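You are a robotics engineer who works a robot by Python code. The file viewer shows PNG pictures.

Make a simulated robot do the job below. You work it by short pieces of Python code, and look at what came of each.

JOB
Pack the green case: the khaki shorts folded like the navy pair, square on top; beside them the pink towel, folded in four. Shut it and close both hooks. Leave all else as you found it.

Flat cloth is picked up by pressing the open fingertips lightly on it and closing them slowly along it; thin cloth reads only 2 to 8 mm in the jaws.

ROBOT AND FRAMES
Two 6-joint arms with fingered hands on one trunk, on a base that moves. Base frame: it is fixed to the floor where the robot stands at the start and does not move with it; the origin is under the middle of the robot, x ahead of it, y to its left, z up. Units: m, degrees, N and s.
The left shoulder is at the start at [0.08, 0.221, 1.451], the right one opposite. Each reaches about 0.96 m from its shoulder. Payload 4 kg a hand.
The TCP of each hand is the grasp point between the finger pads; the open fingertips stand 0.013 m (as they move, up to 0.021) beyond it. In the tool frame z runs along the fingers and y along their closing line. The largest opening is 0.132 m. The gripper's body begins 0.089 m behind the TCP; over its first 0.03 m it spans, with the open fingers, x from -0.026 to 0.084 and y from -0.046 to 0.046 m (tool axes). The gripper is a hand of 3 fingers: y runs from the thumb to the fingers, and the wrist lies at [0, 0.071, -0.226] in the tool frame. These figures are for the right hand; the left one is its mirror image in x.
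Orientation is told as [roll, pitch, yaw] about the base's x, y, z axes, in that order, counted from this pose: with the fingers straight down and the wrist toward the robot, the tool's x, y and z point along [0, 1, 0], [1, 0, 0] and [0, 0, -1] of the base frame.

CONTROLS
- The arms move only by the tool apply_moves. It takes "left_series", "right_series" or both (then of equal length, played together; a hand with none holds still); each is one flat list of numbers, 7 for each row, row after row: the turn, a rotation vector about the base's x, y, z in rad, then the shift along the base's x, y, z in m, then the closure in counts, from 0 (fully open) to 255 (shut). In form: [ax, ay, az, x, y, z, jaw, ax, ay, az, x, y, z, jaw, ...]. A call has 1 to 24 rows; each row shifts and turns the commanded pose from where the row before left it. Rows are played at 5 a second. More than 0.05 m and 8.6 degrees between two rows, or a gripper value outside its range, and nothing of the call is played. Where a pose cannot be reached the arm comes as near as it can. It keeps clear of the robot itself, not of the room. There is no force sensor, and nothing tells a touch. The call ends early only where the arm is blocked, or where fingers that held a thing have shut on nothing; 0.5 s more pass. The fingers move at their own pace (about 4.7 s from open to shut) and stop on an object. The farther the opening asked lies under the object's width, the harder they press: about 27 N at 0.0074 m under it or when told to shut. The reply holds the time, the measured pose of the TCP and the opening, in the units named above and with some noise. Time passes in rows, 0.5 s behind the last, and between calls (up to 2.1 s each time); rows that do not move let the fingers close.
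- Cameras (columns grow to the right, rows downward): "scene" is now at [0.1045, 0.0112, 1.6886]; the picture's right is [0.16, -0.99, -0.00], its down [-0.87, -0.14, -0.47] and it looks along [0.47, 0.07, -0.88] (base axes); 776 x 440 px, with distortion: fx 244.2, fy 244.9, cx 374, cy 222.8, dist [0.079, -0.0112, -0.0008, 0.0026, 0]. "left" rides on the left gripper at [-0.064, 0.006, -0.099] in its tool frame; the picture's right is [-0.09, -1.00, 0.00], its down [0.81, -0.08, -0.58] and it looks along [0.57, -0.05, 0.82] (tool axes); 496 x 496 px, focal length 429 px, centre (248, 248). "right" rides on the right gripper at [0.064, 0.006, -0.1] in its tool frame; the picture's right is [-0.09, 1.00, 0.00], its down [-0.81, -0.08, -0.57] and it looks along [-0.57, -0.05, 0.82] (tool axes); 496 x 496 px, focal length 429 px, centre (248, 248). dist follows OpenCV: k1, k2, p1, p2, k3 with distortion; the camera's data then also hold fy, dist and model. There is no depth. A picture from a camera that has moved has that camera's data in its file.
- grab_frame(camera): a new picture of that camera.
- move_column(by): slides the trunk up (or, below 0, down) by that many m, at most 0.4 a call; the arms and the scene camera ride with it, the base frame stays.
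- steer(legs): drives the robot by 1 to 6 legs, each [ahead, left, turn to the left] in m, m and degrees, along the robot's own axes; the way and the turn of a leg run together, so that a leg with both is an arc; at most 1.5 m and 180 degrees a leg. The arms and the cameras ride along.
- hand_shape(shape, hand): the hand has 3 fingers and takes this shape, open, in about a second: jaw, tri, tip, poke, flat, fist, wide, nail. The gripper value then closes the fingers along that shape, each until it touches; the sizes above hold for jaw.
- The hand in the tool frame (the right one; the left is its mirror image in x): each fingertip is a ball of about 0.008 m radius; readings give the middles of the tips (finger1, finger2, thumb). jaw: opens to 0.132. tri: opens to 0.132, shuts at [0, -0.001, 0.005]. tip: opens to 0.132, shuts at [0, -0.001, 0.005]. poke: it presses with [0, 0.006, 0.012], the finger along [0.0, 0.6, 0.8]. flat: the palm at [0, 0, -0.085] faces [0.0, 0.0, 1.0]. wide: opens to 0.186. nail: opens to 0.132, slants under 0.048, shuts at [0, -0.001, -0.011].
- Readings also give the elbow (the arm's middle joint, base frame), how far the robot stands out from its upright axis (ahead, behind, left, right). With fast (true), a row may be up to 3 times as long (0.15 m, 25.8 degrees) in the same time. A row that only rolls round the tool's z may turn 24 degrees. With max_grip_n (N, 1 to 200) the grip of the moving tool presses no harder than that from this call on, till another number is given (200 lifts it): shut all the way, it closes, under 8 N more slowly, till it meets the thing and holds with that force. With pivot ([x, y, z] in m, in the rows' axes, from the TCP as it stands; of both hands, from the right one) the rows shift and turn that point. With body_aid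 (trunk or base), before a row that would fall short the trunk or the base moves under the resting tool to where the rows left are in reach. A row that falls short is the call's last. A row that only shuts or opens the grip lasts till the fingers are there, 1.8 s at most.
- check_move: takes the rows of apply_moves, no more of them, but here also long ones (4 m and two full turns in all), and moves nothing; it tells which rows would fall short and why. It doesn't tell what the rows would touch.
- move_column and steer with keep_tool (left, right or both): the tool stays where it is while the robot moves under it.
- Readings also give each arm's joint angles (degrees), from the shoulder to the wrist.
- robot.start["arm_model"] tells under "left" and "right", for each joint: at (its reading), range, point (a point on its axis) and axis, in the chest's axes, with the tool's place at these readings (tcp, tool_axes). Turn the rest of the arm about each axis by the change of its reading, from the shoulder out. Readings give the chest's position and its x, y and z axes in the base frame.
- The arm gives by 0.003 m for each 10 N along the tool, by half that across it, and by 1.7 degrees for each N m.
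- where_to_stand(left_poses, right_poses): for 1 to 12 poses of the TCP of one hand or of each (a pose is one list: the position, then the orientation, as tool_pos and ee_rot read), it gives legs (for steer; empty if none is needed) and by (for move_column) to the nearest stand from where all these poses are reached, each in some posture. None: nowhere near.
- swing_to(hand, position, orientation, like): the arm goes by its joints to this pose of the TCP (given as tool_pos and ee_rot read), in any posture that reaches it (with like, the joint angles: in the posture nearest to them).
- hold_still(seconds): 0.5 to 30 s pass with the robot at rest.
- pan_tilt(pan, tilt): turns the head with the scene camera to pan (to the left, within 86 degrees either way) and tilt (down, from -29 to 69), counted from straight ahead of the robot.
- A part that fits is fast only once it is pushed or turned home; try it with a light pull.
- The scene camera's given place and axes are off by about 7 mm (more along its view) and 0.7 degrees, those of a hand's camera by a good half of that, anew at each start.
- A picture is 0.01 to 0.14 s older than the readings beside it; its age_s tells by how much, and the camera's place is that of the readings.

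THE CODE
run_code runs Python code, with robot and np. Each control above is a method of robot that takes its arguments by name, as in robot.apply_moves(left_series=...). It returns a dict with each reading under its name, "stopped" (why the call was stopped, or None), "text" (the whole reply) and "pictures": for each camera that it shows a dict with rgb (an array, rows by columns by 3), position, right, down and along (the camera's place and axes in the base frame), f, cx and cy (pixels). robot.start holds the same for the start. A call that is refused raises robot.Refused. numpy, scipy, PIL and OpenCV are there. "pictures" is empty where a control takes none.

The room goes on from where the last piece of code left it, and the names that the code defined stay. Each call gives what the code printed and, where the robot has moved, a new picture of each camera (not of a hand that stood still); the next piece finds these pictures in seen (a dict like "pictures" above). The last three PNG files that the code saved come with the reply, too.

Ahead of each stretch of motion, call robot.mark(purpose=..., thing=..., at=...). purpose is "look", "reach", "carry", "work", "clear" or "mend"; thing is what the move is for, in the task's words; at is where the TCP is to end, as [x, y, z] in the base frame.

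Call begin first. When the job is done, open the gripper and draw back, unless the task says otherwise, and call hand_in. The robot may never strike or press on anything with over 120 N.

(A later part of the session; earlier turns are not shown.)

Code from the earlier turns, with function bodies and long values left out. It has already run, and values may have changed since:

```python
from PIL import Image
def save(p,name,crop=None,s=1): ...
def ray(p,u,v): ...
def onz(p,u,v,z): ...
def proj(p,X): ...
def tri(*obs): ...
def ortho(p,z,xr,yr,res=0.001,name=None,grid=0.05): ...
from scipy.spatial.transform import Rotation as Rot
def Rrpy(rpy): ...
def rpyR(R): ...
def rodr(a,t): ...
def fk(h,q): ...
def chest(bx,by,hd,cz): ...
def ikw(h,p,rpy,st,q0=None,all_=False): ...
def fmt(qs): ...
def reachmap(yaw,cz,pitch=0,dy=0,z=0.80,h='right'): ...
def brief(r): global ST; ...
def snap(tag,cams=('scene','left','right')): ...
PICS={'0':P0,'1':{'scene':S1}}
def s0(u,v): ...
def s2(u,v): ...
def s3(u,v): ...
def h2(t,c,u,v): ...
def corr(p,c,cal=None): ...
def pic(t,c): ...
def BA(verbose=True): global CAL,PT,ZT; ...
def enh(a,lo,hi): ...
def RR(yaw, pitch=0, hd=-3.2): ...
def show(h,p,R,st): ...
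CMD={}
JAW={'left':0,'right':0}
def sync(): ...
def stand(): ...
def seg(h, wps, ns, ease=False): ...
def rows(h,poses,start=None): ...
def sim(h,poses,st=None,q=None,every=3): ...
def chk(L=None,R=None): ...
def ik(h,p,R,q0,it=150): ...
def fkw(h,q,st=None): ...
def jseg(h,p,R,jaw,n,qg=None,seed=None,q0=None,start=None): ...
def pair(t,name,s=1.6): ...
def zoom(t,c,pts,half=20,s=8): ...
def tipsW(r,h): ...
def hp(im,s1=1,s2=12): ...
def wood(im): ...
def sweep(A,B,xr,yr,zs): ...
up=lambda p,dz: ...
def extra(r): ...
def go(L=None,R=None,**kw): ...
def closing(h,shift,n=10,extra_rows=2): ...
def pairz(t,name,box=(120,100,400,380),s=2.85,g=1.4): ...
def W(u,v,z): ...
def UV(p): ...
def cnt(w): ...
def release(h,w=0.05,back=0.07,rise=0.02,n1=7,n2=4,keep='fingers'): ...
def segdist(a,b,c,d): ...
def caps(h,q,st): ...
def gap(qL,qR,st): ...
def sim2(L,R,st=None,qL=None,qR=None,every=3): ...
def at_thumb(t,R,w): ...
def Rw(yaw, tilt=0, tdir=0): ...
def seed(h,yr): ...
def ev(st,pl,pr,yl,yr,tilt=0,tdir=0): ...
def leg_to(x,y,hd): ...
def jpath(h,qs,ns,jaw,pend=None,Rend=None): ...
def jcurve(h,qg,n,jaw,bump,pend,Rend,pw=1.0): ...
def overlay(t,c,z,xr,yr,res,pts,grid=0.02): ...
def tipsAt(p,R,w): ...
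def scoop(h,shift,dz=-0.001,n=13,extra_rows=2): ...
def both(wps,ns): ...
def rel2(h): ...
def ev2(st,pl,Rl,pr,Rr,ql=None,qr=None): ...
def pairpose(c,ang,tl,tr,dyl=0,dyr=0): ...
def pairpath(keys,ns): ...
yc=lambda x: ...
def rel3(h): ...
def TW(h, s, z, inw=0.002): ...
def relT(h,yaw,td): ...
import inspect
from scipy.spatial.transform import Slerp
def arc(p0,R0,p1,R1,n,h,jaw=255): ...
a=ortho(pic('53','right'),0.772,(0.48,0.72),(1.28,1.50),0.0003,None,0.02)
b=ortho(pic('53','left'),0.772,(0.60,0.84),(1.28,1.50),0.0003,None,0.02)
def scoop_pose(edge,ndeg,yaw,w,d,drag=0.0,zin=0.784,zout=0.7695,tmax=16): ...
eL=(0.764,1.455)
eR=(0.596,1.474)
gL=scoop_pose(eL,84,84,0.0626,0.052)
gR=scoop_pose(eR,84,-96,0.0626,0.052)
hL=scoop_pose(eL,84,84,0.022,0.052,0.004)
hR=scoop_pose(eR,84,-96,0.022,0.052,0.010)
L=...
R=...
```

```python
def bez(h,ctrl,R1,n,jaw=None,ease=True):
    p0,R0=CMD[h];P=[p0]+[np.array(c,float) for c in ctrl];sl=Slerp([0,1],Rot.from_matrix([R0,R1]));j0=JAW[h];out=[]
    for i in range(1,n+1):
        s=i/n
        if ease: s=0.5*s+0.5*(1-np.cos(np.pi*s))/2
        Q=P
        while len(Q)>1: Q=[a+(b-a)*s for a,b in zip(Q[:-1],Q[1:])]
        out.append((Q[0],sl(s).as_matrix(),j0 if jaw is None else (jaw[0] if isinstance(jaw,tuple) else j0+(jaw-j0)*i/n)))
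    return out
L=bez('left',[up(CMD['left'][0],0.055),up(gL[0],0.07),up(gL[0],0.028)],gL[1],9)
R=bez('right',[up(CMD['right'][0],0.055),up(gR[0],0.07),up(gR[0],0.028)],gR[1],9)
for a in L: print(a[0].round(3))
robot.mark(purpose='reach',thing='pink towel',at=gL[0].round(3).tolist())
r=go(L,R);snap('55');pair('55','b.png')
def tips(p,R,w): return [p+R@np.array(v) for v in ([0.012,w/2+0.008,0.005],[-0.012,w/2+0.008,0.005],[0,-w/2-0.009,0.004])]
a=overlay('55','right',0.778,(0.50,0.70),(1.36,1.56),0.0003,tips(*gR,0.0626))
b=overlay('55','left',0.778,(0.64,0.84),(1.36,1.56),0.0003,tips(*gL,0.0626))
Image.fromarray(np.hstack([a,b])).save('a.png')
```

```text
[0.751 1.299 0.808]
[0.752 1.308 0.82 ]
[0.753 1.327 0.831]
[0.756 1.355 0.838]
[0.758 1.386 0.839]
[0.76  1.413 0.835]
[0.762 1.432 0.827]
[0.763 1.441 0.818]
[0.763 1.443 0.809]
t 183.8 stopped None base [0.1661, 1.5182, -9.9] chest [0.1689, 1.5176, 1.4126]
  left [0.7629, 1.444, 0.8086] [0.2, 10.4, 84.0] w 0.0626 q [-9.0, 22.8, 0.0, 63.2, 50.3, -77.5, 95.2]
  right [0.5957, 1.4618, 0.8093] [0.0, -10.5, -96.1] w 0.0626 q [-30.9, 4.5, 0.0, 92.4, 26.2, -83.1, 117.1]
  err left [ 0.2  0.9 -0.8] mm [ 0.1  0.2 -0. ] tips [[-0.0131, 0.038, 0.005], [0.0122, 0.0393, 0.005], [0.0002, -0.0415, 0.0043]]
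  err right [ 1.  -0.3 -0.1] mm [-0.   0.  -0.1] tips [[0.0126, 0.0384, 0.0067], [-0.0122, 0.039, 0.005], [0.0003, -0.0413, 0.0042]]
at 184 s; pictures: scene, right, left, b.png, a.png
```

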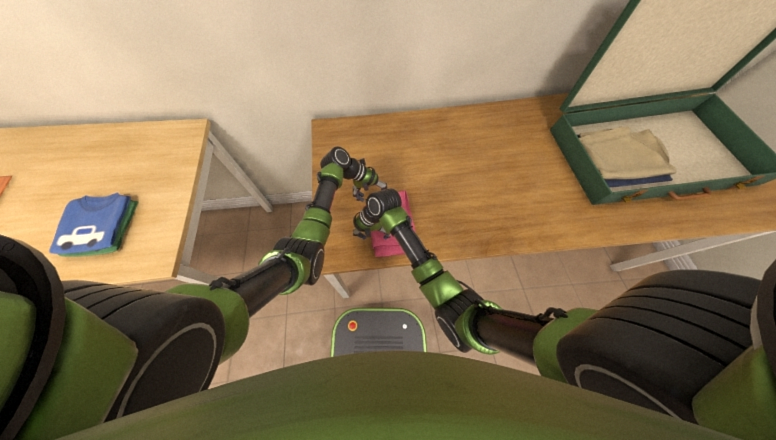

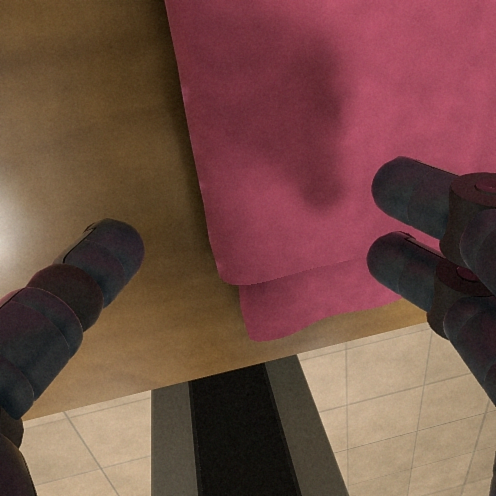

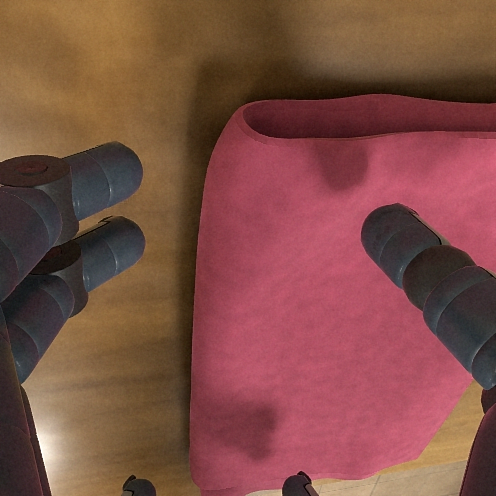

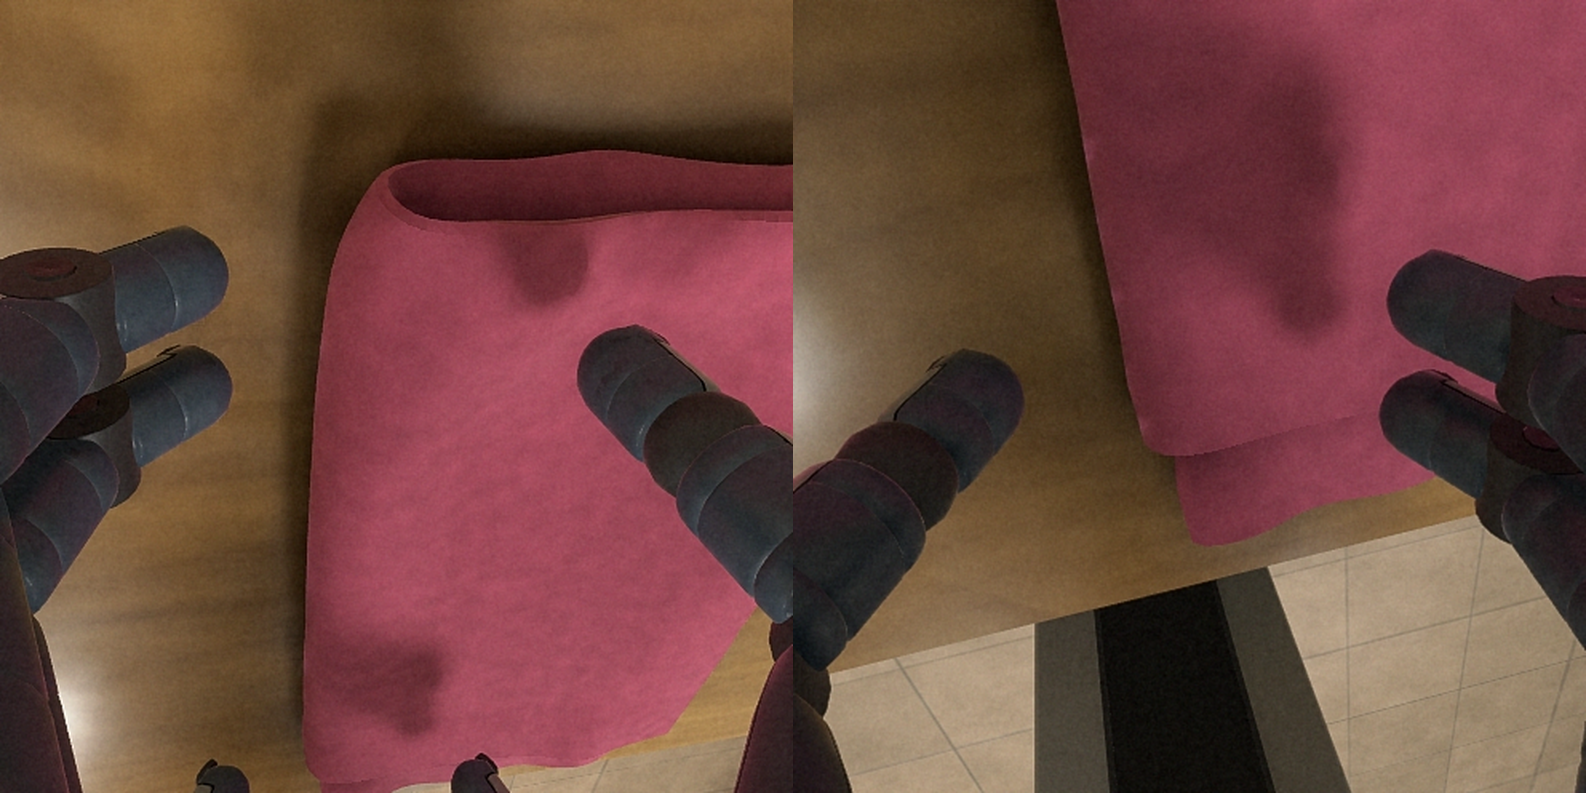

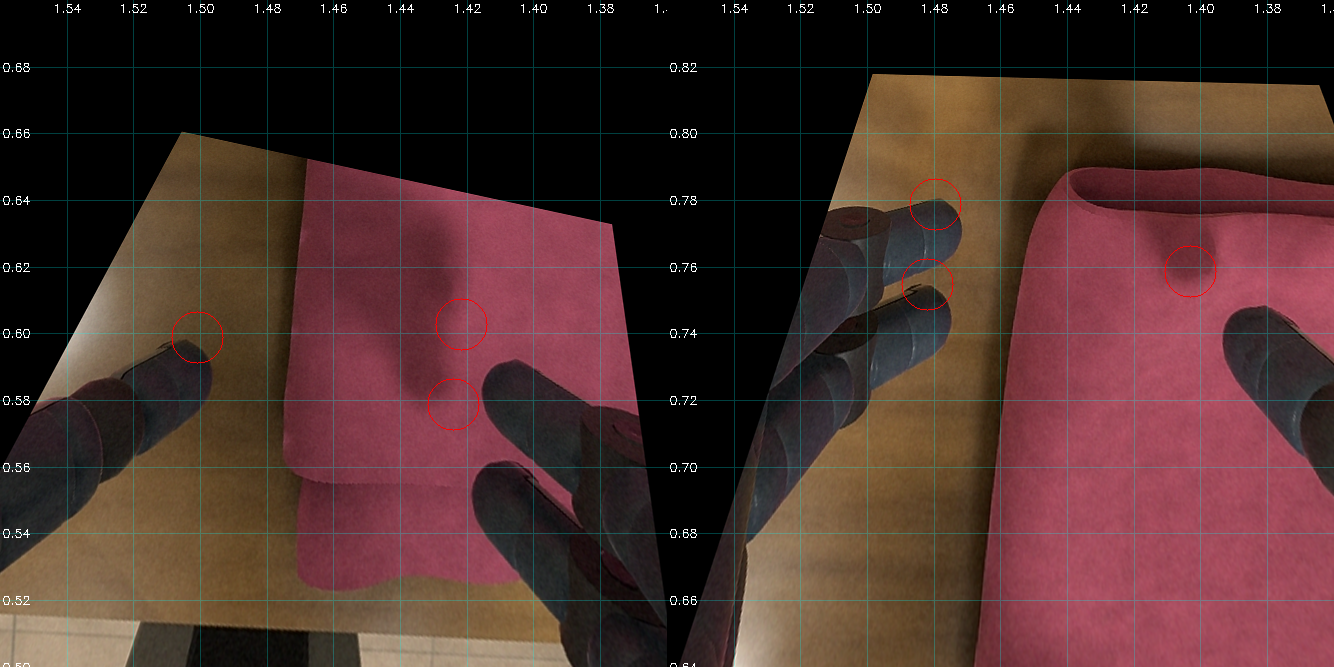

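```python
eL=(0.761,1.453);eR=(0.594,1.473)
def scoop_rows(edge,ndeg,yaw,drag,n=12,w0=0.0626,wend=0.021,d=0.052):
    out=[];j0=cnt(w0)
    for i in range(1,n+1):
        w=max(w0*(1-(i-0.5)/n),wend);pr=(w0-w)/(w0-wend)
        p,Rm=scoop_pose(edge,ndeg,yaw,w,d,drag*pr)
        out.append((p,Rm,j0+(255-j0)*i/n))
    return out
gL=scoop_pose(eL,84,84,0.0626,0.052);gR=scoop_pose(eR,84,-96,0.0626,0.052)
L=seg('left',[(up(gL[0],0.005),gL[1],None),(gL[0],gL[1],None)],[2,1])+scoop_rows(eL,84,84,0.003)
R=seg('right',[(up(gR[0],0.005),gR[1],None),(gR[0],gR[1],None)],[2,1])+scoop_rows(eR,84,-96,0.009)
robot.mark(purpose='reach',thing='pink towel',at=L[-1][0].round(3).tolist())
r=go(L,R);snap('56');pair('56','b.png')
```

```text
t 187.2 stopped None base [0.1661, 1.5182, -9.9] chest [0.1684, 1.5179, 1.4127]
  left [0.758, 1.4252, 0.7834] [0.1, 15.9, 84.0] w 0.0161 q [-9.1, 24.0, 0.0, 54.9, 57.4, -73.1, 87.8]
  right [0.5927, 1.4498, 0.7845] [0.1, -15.9, -96.2] w 0.0154 q [-32.2, 5.0, 0.0, 87.9, 21.2, -81.3, 117.3]
  err left [0.1 1.5 0.1] mm [ 0.1  0.1 -0. ] tips [[-0.0123, 0.0123, 0.0032], [0.0124, 0.0126, 0.0044], [0.0003, -0.0097, 0.0009]]
  err right [1.2 0.1 1.2] mm [ 0.1 -0.1 -0.2] tips [[0.0119, 0.0126, 0.0041], [-0.0117, 0.0138, 0.0037], [0.0, -0.0104, 0.0011]]
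at 187 s; pictures: scene, right, left, b.png
```

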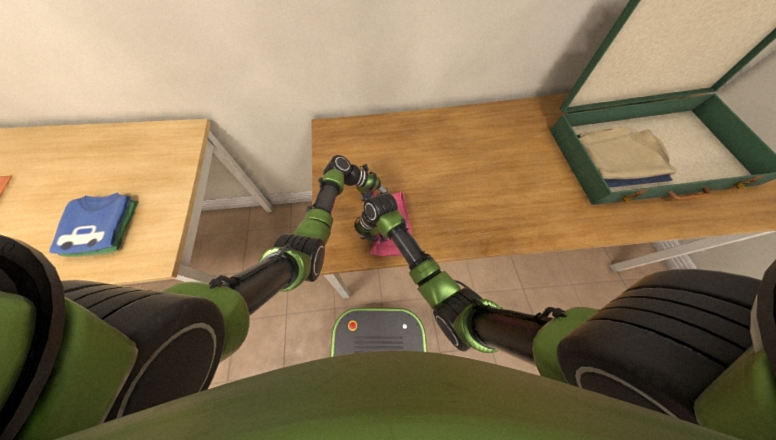

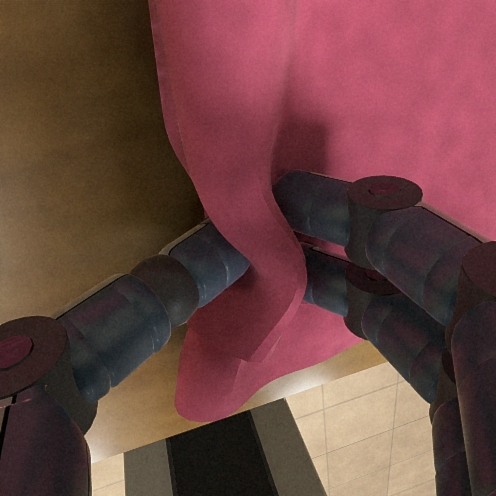

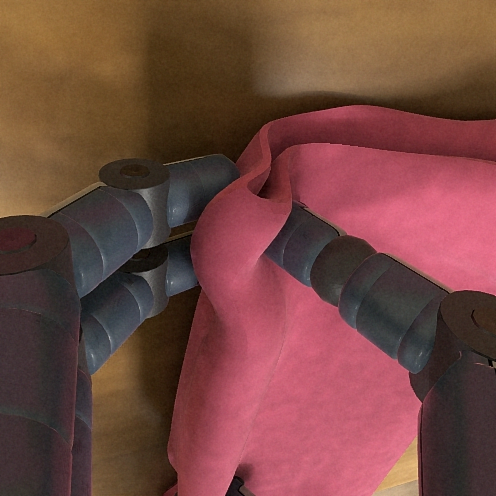

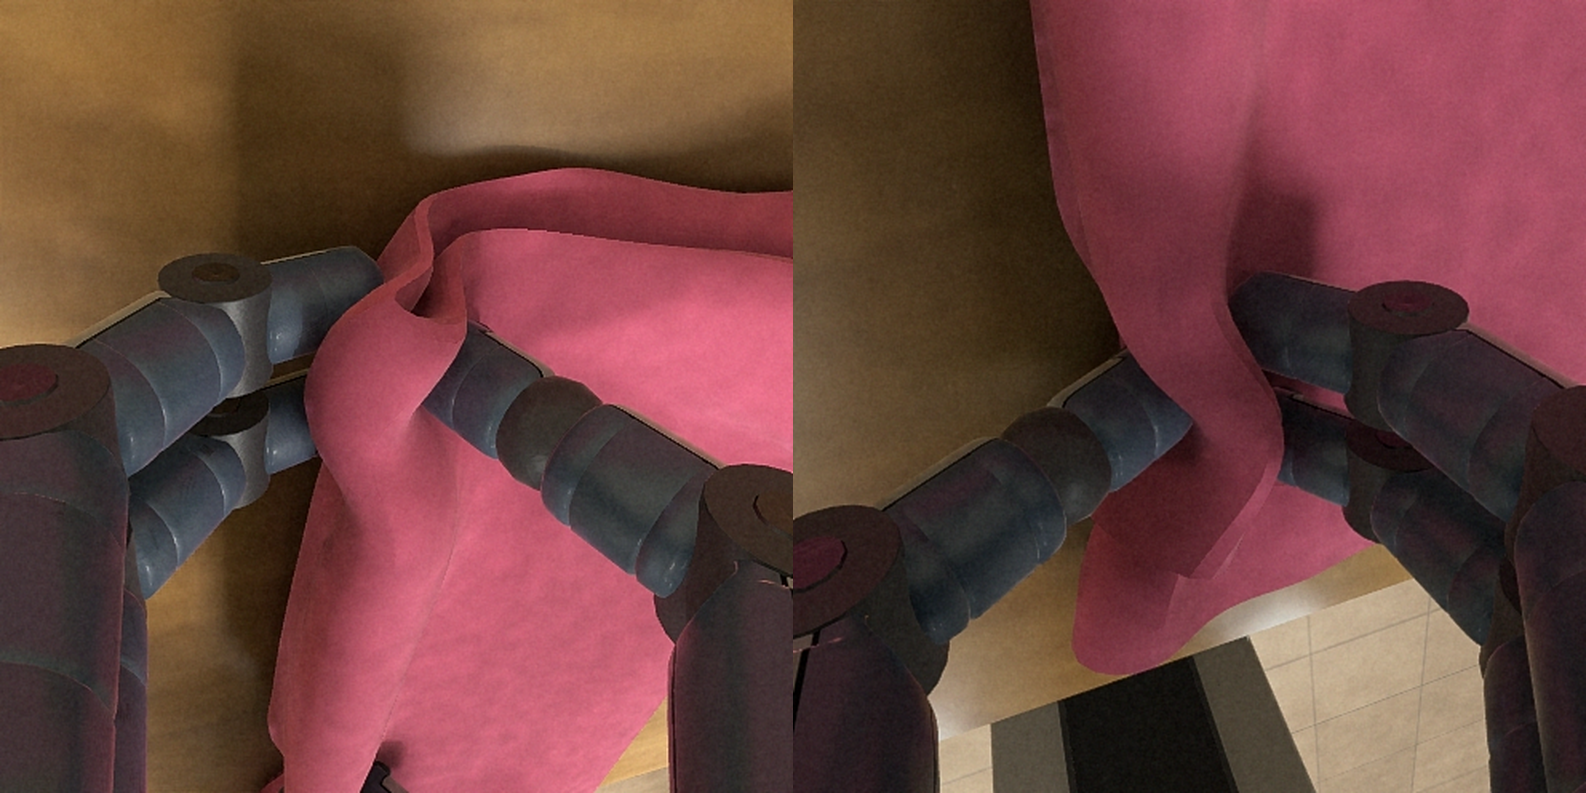

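```python
ql0=np.array(ST['left_joint angles']);qr0=np.array(ST['right_joint angles'])
for st in [(0.20,0.26,-3.2,1.4126),(0.20,0.26,-9.9,1.4126),(0.20,0.20,-9.9,1.4126),(0.20,0.26,-9.9,1.48),(0.20,0.20,-9.9,1.48),(0.23,0.26,-9.9,1.48)]:
    print(st)
    for nm,y,z,t in (('hang',0.06,1.01,0),('hang2',0.12,1.01,5),('touch',0.065,0.905,8),('end',0.185,0.797,16)):
        print('  ',nm,ev2(st,np.array([0.85,y-0.005,z]),Rw(87,t,-93),np.array([0.684,y+0.01,z]),Rw(-93,t,-93),ql0,qr0))
ortho(pic('40','scene'),0.80,(0.5,1.05),(-0.05,0.68),0.0008,'a.png',0.05)
save(PICS['40']['right'],'b.png',None,2)
save(PICS['2']['right'],'c.png',None,2)
```

```text
(0.2, 0.26, -3.2, 1.4126)
   hang [-29  51  50  35 -81 120] [   2   13  116   48 -115  116] FAIL0.030 gap 0.029 flange-cam
   hang2 [-23  43  65  41 -87 118] [  -9   13  116   39 -115  121] FAIL0.010 gap 0.036 flange-cam
   touch [-26  48  37  46 -67 104] [  -3    7  106   34 -107  105] gap 0.040 flange-cam
   end [-13  44  23  61 -67  77] [-24   9  85  22 -85 113] gap 0.040 flange-cam
(0.2, 0.26, -9.9, 1.4126)
   hang [-22  45  62  34 -86 123] [  -6   16  111   47 -115  115] FAIL0.019 gap 0.033 flange-cam
   hang2 [-16  38  73  41 -90 121] [ -17   17  111   39 -115  120] gap 0.040 flange-cam
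   touch [-19  40  51  45 -72 109] [ -11   11  101   33 -106  105] gap 0.040 flange-cam
   end [ -6  33  43  58 -71  85] [-30  14  79  22 -83 112] gap 0.040 flange-cam
(0.2, 0.2, -9.9, 1.4126)
   hang [-18  40  72  36 -92 122] [ -14   16  111   44 -113  120] gap 0.040 flange-cam
   hang2 [-10  34  80  43 -96 119] [ -24   19  108   36 -111  125] gap 0.040 flange-cam
   touch [-14  34  61  45 -78 109] [ -19   11  100   32 -102  111] gap 0.040 flange-cam
   end [  0  30  48  57 -78  84] [-37  18  74  21 -80 118] gap 0.039 flange-cam
(0.2, 0.26, -9.9, 1.48)
   hang [-22  44  53  35 -77 117] [  -6   12  105   43 -110  107] gap 0.040 flange-cam
   hang2 [-16  36  66  41 -83 115] [ -17   13  104   36 -107  114] gap 0.040 flange-cam
   touch [-19  45  31  49 -61  97] [-11   9  92  32 -97  99] gap 0.040 flange-cam
   end [ -6  43  12  67 -60  65] FAIL0.015 [-30  16  65  23 -72 108] gap 0.030 flange-cam
(0.2, 0.2, -9.9, 1.48)
   hang [-18  38  64  36 -84 116] [ -14   12  104   41 -106  113] gap 0.040 flange-cam
   hang2 [-10  32  73  42 -89 113] [ -24   14  102   34 -102  119] gap 0.040 flange-cam
   touch [-14  36  47  48 -70  99] [-19  10  91  31 -93 106] gap 0.040 flange-cam
   end [  0  43  12  64 -66  62] FAIL0.006 [-37  20  58  22 -68 113] gap 0.036 flange-cam
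(0.23, 0.26, -9.9, 1.48)
   hang [-24  39  63  34 -80 121] [  -6    8  110   44 -111  108] gap 0.040 flange-cam
   hang2 [-17  31  74  40 -85 118] [ -17    8  110   36 -107  115] gap 0.040 flange-cam
   touch [-21  36  46  47 -65 104] [-11   4  97  32 -98 100] gap 0.040 flange-cam
   end [ -7  36  25  64 -64  71] [-31  11  72  23 -73 110] gap 0.039 flange-cam
at 187 s; pictures: a.png, b.png, c.png
```

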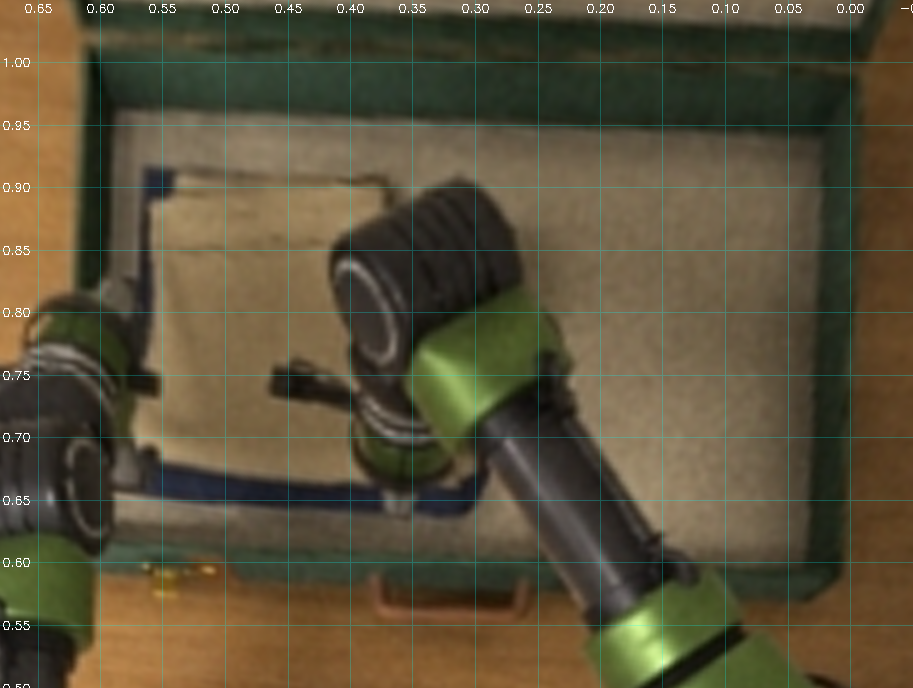

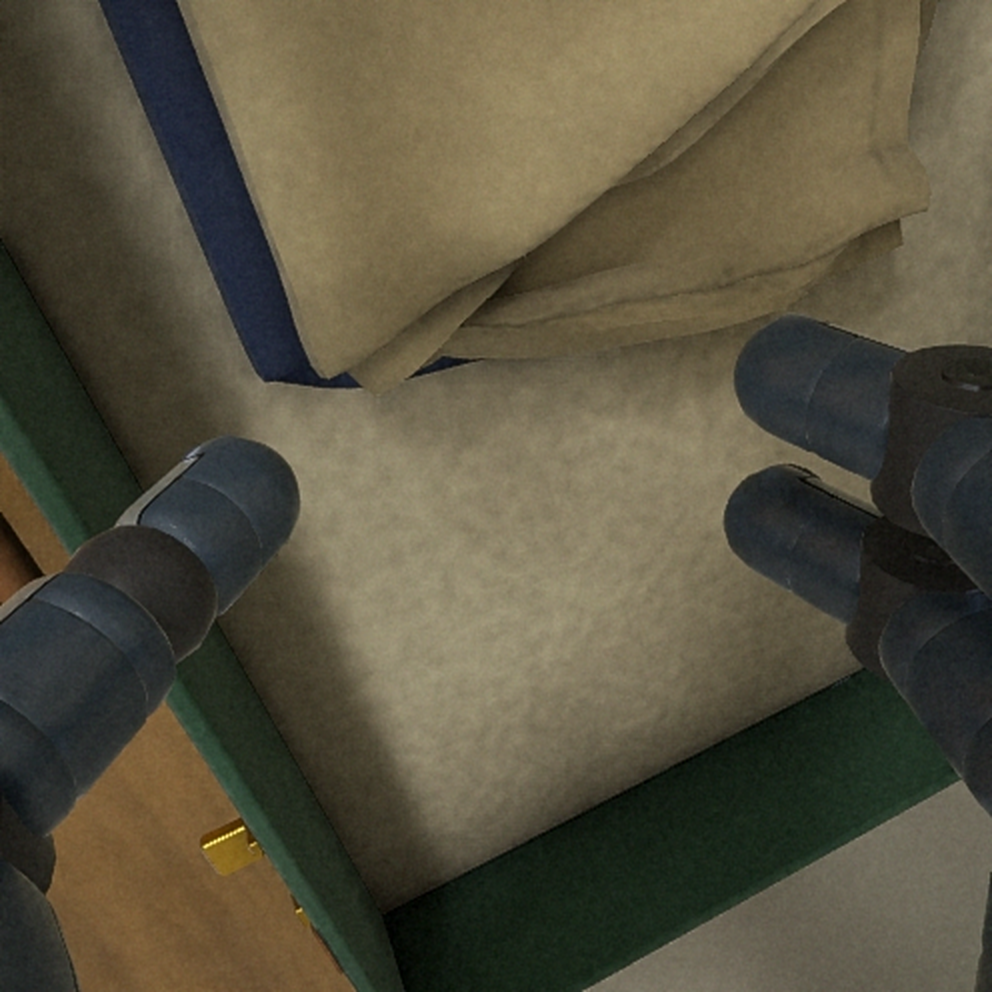

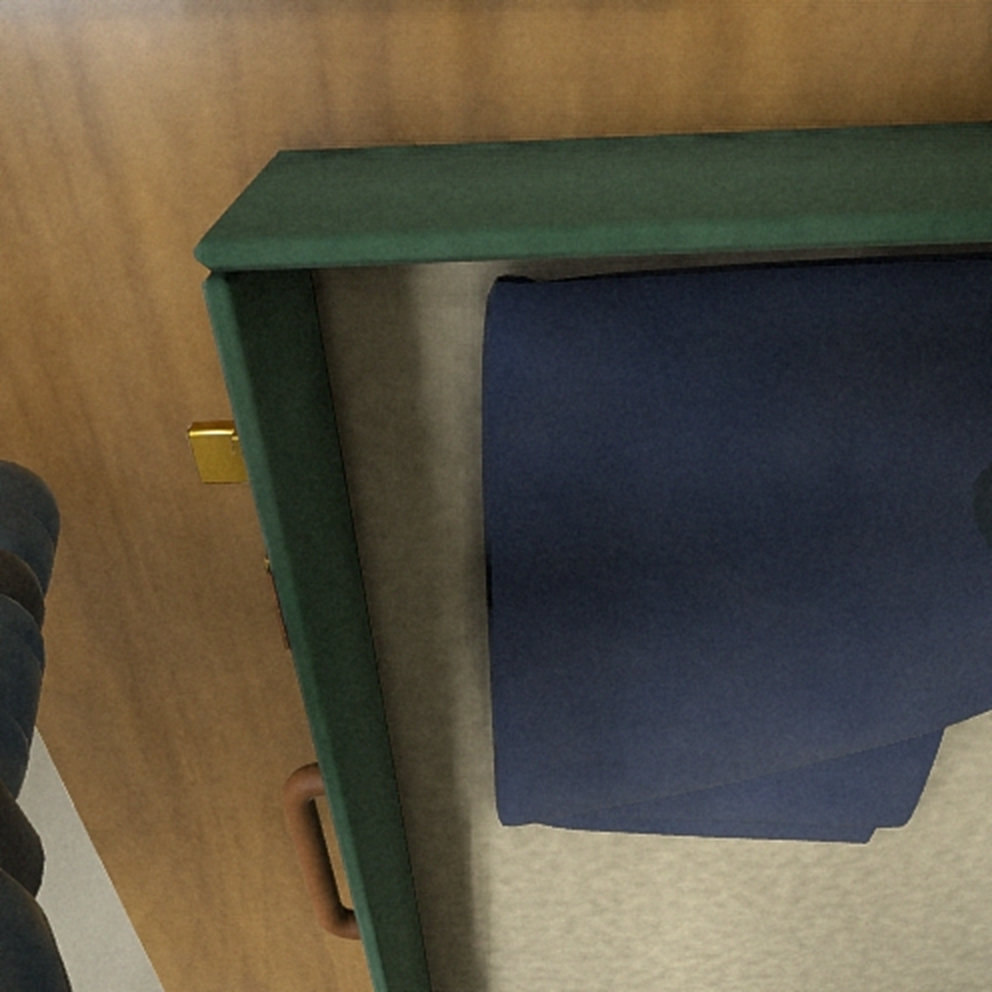

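```python
a,b=CMD['left'][0],CMD['right'][0]
print(np.linalg.norm(a-b))
hl=np.array([0.816,1.42,1.02]);hr=hl+[-0.1655,0.019,0]
L=bez('left',[a+[0,-0.045,0.07],a+[-0.005,-0.04,0.22],hl],Rw(86,7,-94),14)
R=bez('right',[b+[0,-0.045,0.07],b+[-0.005,-0.044,0.22],hr],Rw(-94,7,-94),14)
print([round(np.linalg.norm(x[0]-y[0]),4) for x,y in zip(L,R)])
sim2(L,R,every=2)
```

```text
0.16838708446463468
[np.float64(0.1684), np.float64(0.1684), np.float64(0.1683), np.float64(0.1683), np.float64(0.1682), np.float64(0.1681), np.float64(0.1679), np.float64(0.1678), np.float64(0.1675), np.float64(0.1673), np.float64(0.1671), np.float64(0.1669), np.float64(0.1667), np.float64(0.1666)]
0 L [-10  23  58  57 -74  90]  R [-32   4  90  22 -83 117]  0.041 ('flange', 'cam')
2 L [-12  23  64  54 -75  97]  R [-29   3  96  23 -89 117]  0.041 ('flange', 'cam')
4 L [-13  23  72  51 -79 105]  R [-27   3 104  25 -96 118]  0.041 ('flange', 'cam')
6 L [-14  25  79  48 -84 112]  R [ -25    6  110   27 -104  120]  0.041 ('flange', 'cam')
8 L [-14  28  83  46 -90 118]  R [ -24   10  114   30 -110  123]  0.04 ('flange', 'cam')
10 L [-13  31  83  45 -93 120]  R [ -24   15  113   33 -113  125]  0.04 ('flange', 'cam')
12 L [-11  34  81  45 -95 120]  R [ -24   18  111   34 -113  126]  0.04 ('flange', 'cam')
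13 L [-11  35  80  45 -95 119]  R [ -24   19  109   34 -113  126]  0.04 ('flange', 'cam')
worst gap (np.float64(0.04), 'flange', 'cam', 7)
at 187 s; pictures: none, as the robot has not moved
```

```python
robot.mark(purpose='carry',thing='pink towel',at=hl.round(3).tolist())
r=go(L,R);snap('57');pair('57','b.png');save(PICS['57']['scene'],'a.png',(270,90,470,290),4)
```

```text
t 190.5 stopped None base [0.1661, 1.5182, -9.9] chest [0.1701, 1.5176, 1.4126]
  left [0.8163, 1.4211, 1.0189] [0.0, 7.1, 85.9] w 0.0157 q [-10.8, 35.2, 0.0, 79.4, 44.8, -95.3, 118.8]
  right [0.6516, 1.4393, 1.0202] [-0.1, -7.0, -94.2] w 0.0154 q [-24.0, 19.5, 0.0, 108.9, 34.1, -112.7, 126.2]
  err left [ 0.3  1.1 -1.1] mm [-0.1  0.  -0.1] tips [[-0.0118, 0.0117, 0.0043], [0.0124, 0.0126, 0.0044], [-0.0001, -0.0082, 0.001]]
  err right [1.1 0.3 0.2] mm [ 0.   0.1 -0.2] tips [[0.0114, 0.0122, 0.0032], [-0.0115, 0.0121, 0.0029], [0.0, -0.0104, 0.0011]]
at 191 s; pictures: scene, right, left, b.png, a.png
```

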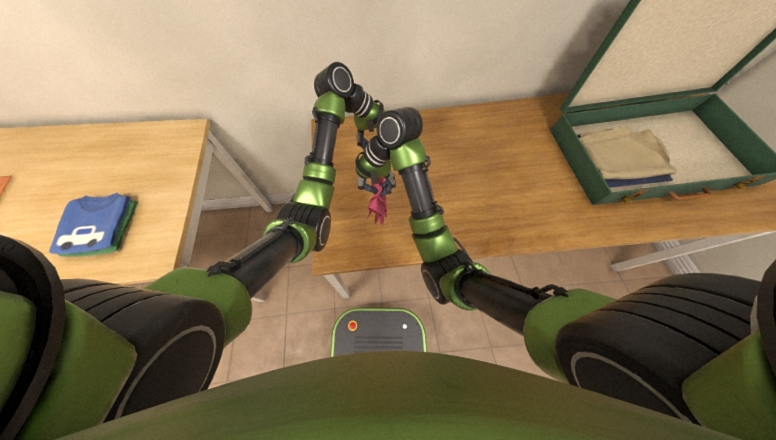

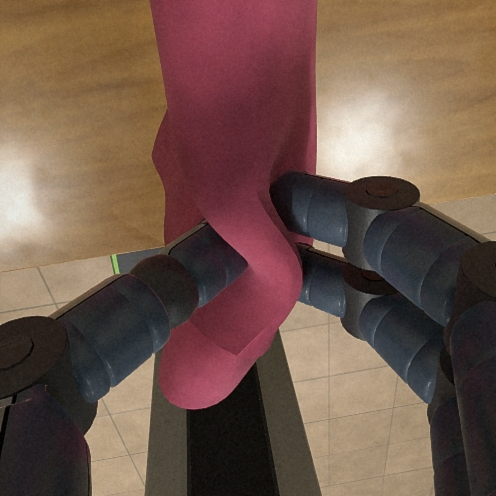

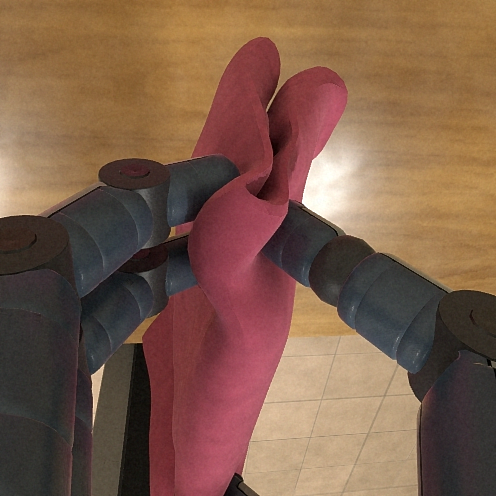

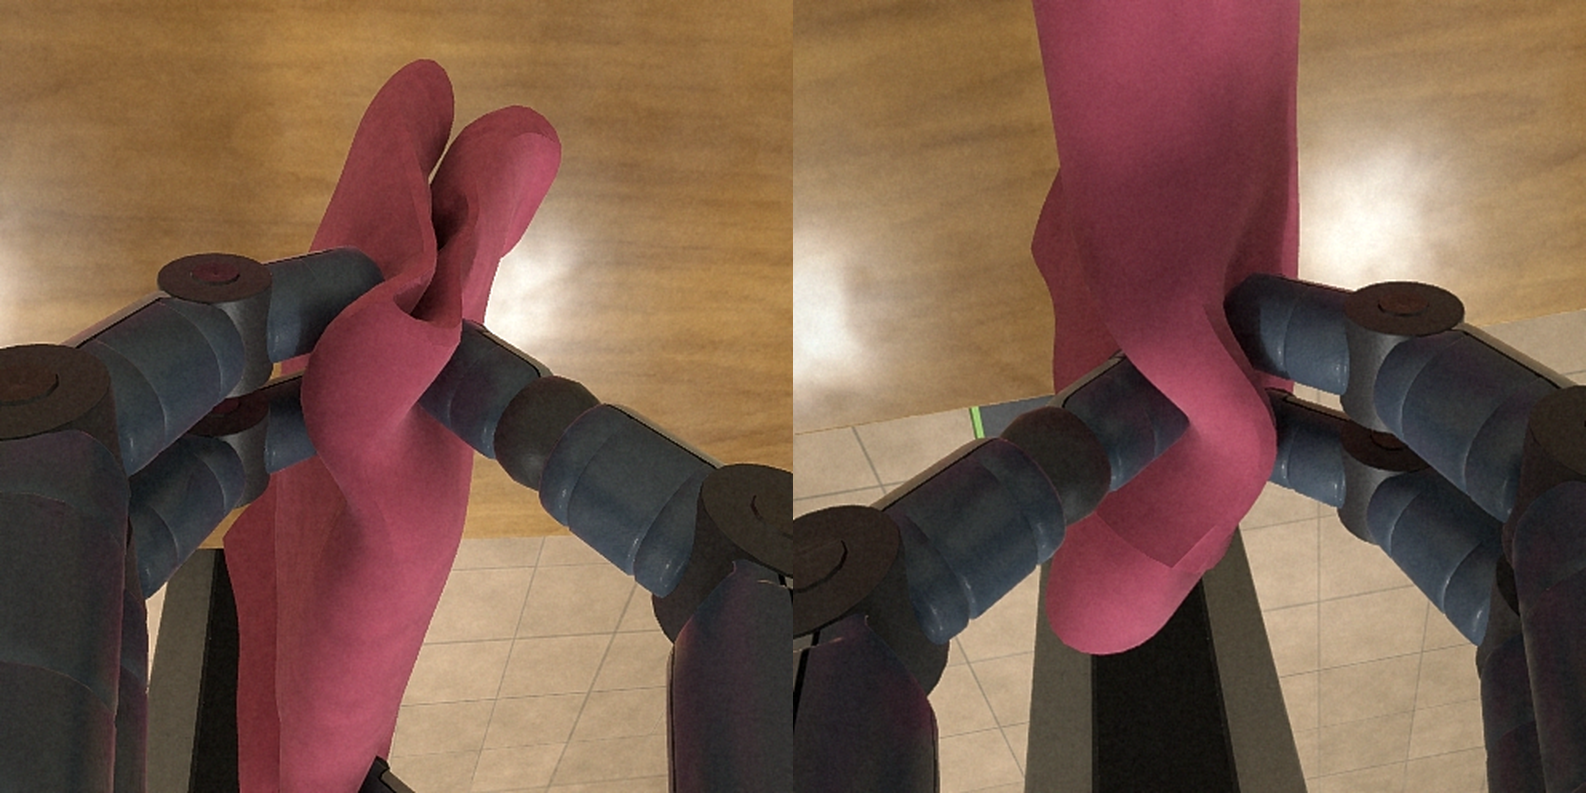

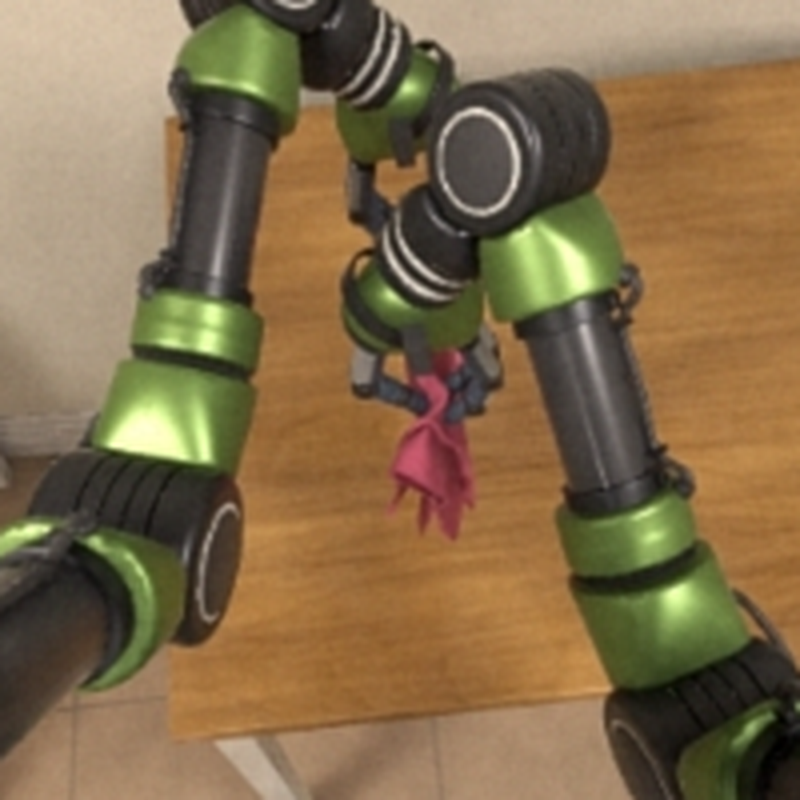

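```python
p=pic('57','scene')
for z in (0.86,0.88,0.90,0.92): print(z,onz(p,383.7,225,z).round(3))
leg=leg_to(0.20,0.275,-9.9);print(leg)
robot.mark(purpose='carry',thing='pink towel',at=[0.85,0.177,1.02])
r=robot.steer(legs=[leg]);brief(r);print(extra(r));sync();snap('58')
pair('58','b.png');ortho(pic('58','scene'),0.848,(0.5,1.1),(-0.1,0.68),0.0008,'a.png',0.05)
```

```text
0.86 [0.609 1.426 0.86 ]
0.88 [0.6   1.428 0.88 ]
0.9 [0.591 1.43  0.9  ]
0.92 [0.583 1.433 0.92 ]
[0.24713746362400876, -1.2188595177761425, 0.0]
t 197.4 stopped None base [0.2163, 0.2645, -8.6] chest [0.2173, 0.2612, 1.4126]
  left [0.8656, 0.1798, 1.019] [0.0, 7.0, 87.2] w 0.0157 q [-10.8, 35.2, 0.0, 79.4, 44.8, -95.3, 118.8]
  right [0.7005, 0.1944, 1.02] [-0.1, -6.9, -92.9] w 0.0154 q [-24.0, 19.4, 0.0, 109.0, 34.1, -112.7, 126.1]
[]
at 198 s; pictures: scene, right, left, b.png, a.png
```

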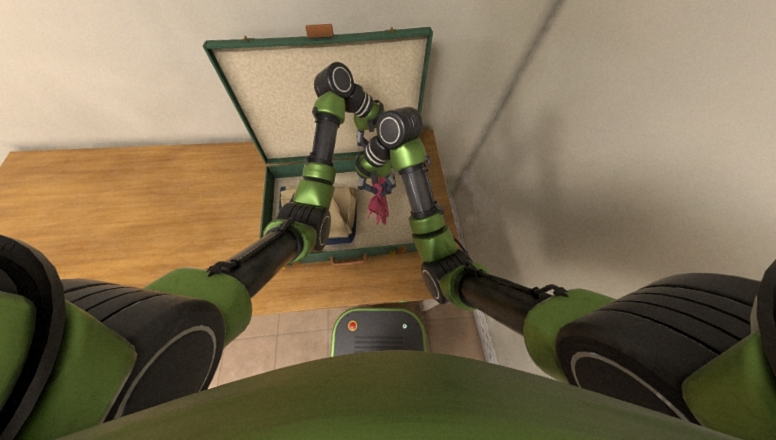

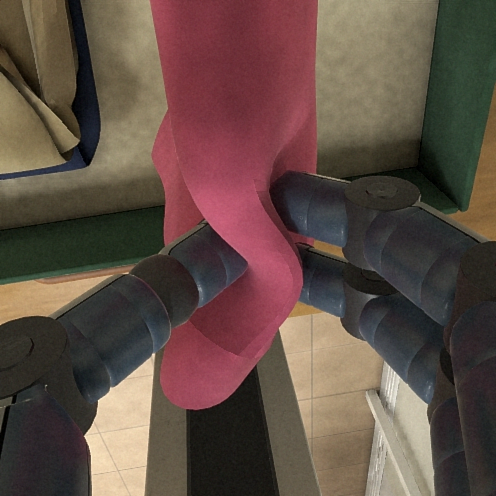

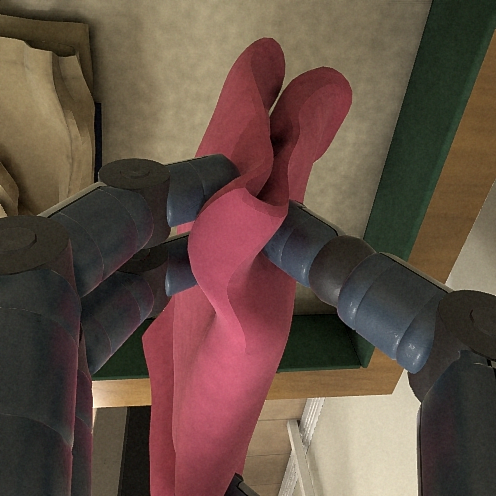

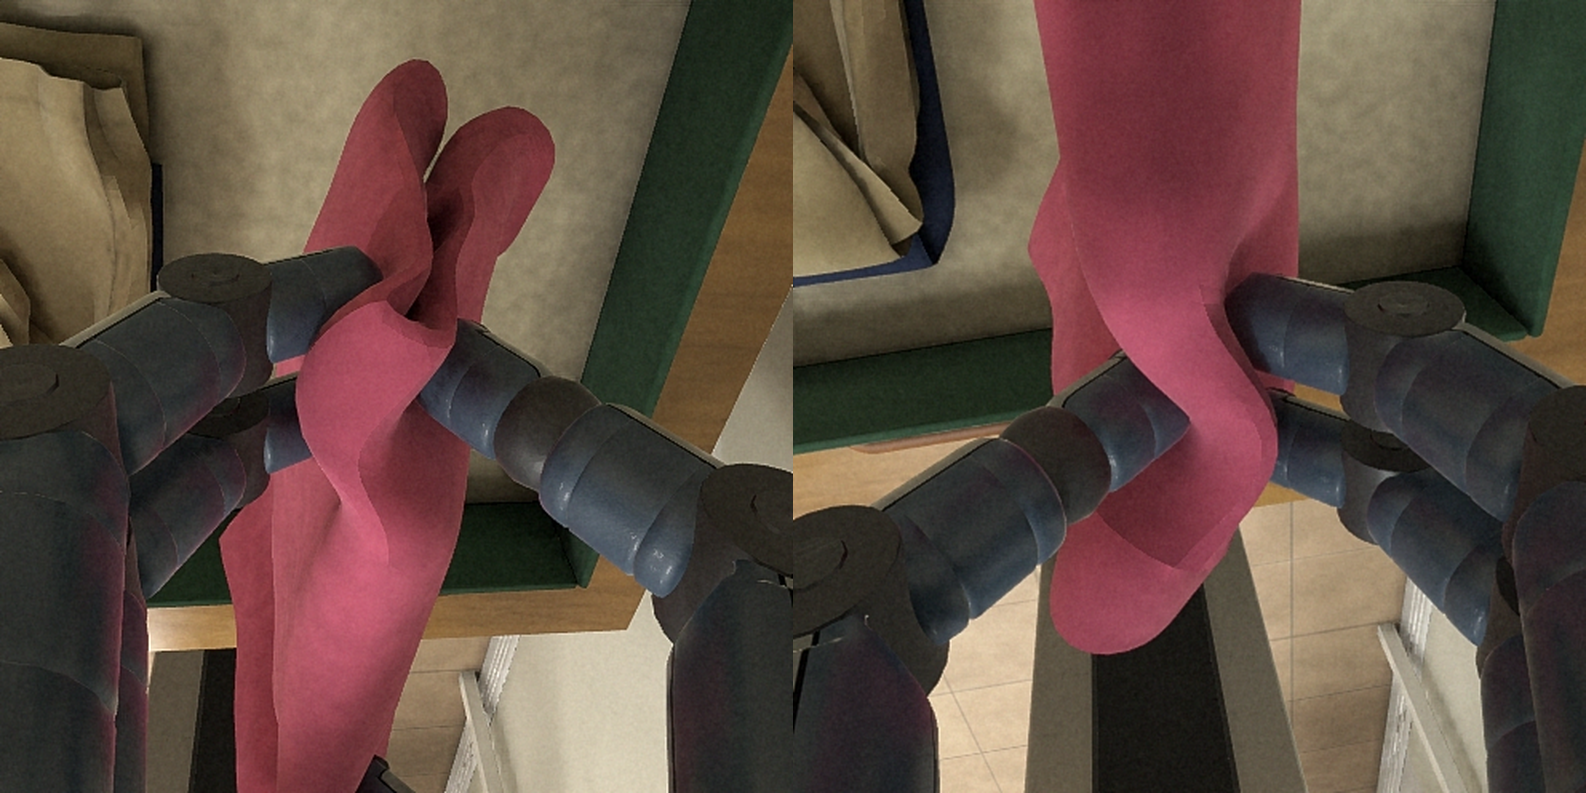

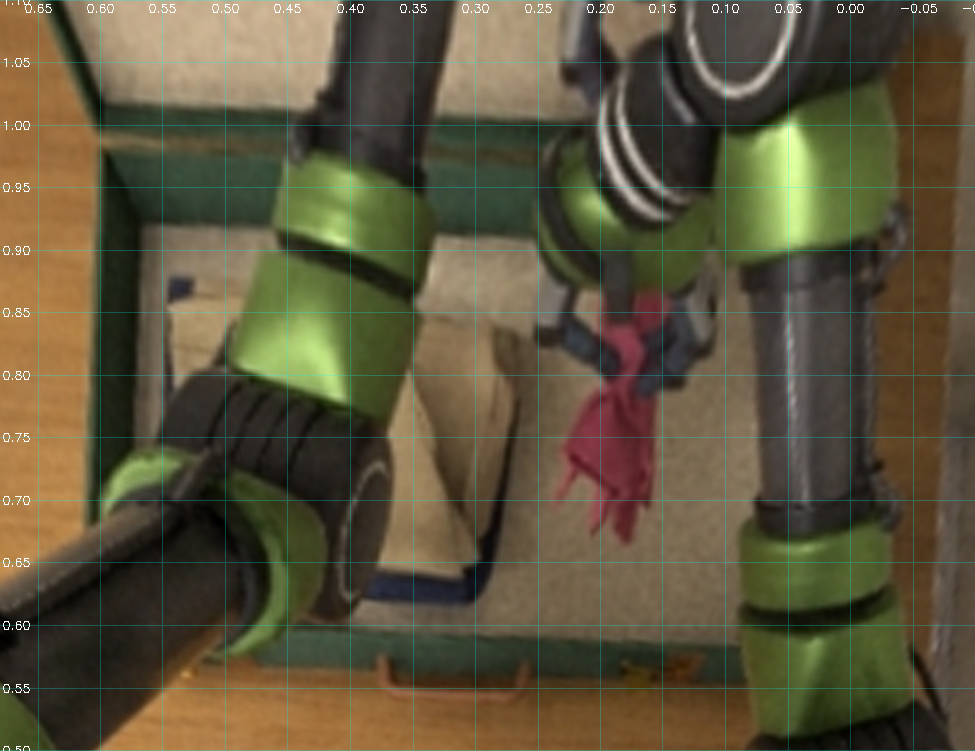

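```python
a=ortho(pic('58','right'),0.770,(0.50,0.98),(-0.06,0.36),0.0006,None,0.02)
b=ortho(pic('58','left'),0.770,(0.50,0.98),(-0.06,0.36),0.0006,None,0.02)
Image.fromarray(np.hstack([a,b])).save('a.png')
pl,pr,ps=pic('58','left'),pic('58','right'),pic('58','scene')
print('corner floor',tri((pl,541/1.6,503/1.6),(pr,(1461-793.6)/1.6,266/1.6)))
print('corner top',tri((pl,584/1.6,586/1.6),(pr,(1535-793.6)/1.6,336/1.6)))
print('left splay',tri((pl,220/1.6,540/1.6),(pr,(1030-793.6)/1.6,248/1.6)))
save(PICS['58']['scene'],'b.png',(280,170,460,290),7)
```

```text
corner floor (array([0.582, 0.029, 0.772]), [0.0005, 0.0005])
corner top (array([0.571, 0.02 , 0.839]), [0.001, 0.001])
left splay (array([0.677, 0.242, 0.879]), [0.0005, 0.0005])
at 198 s; pictures: a.png, b.png
```

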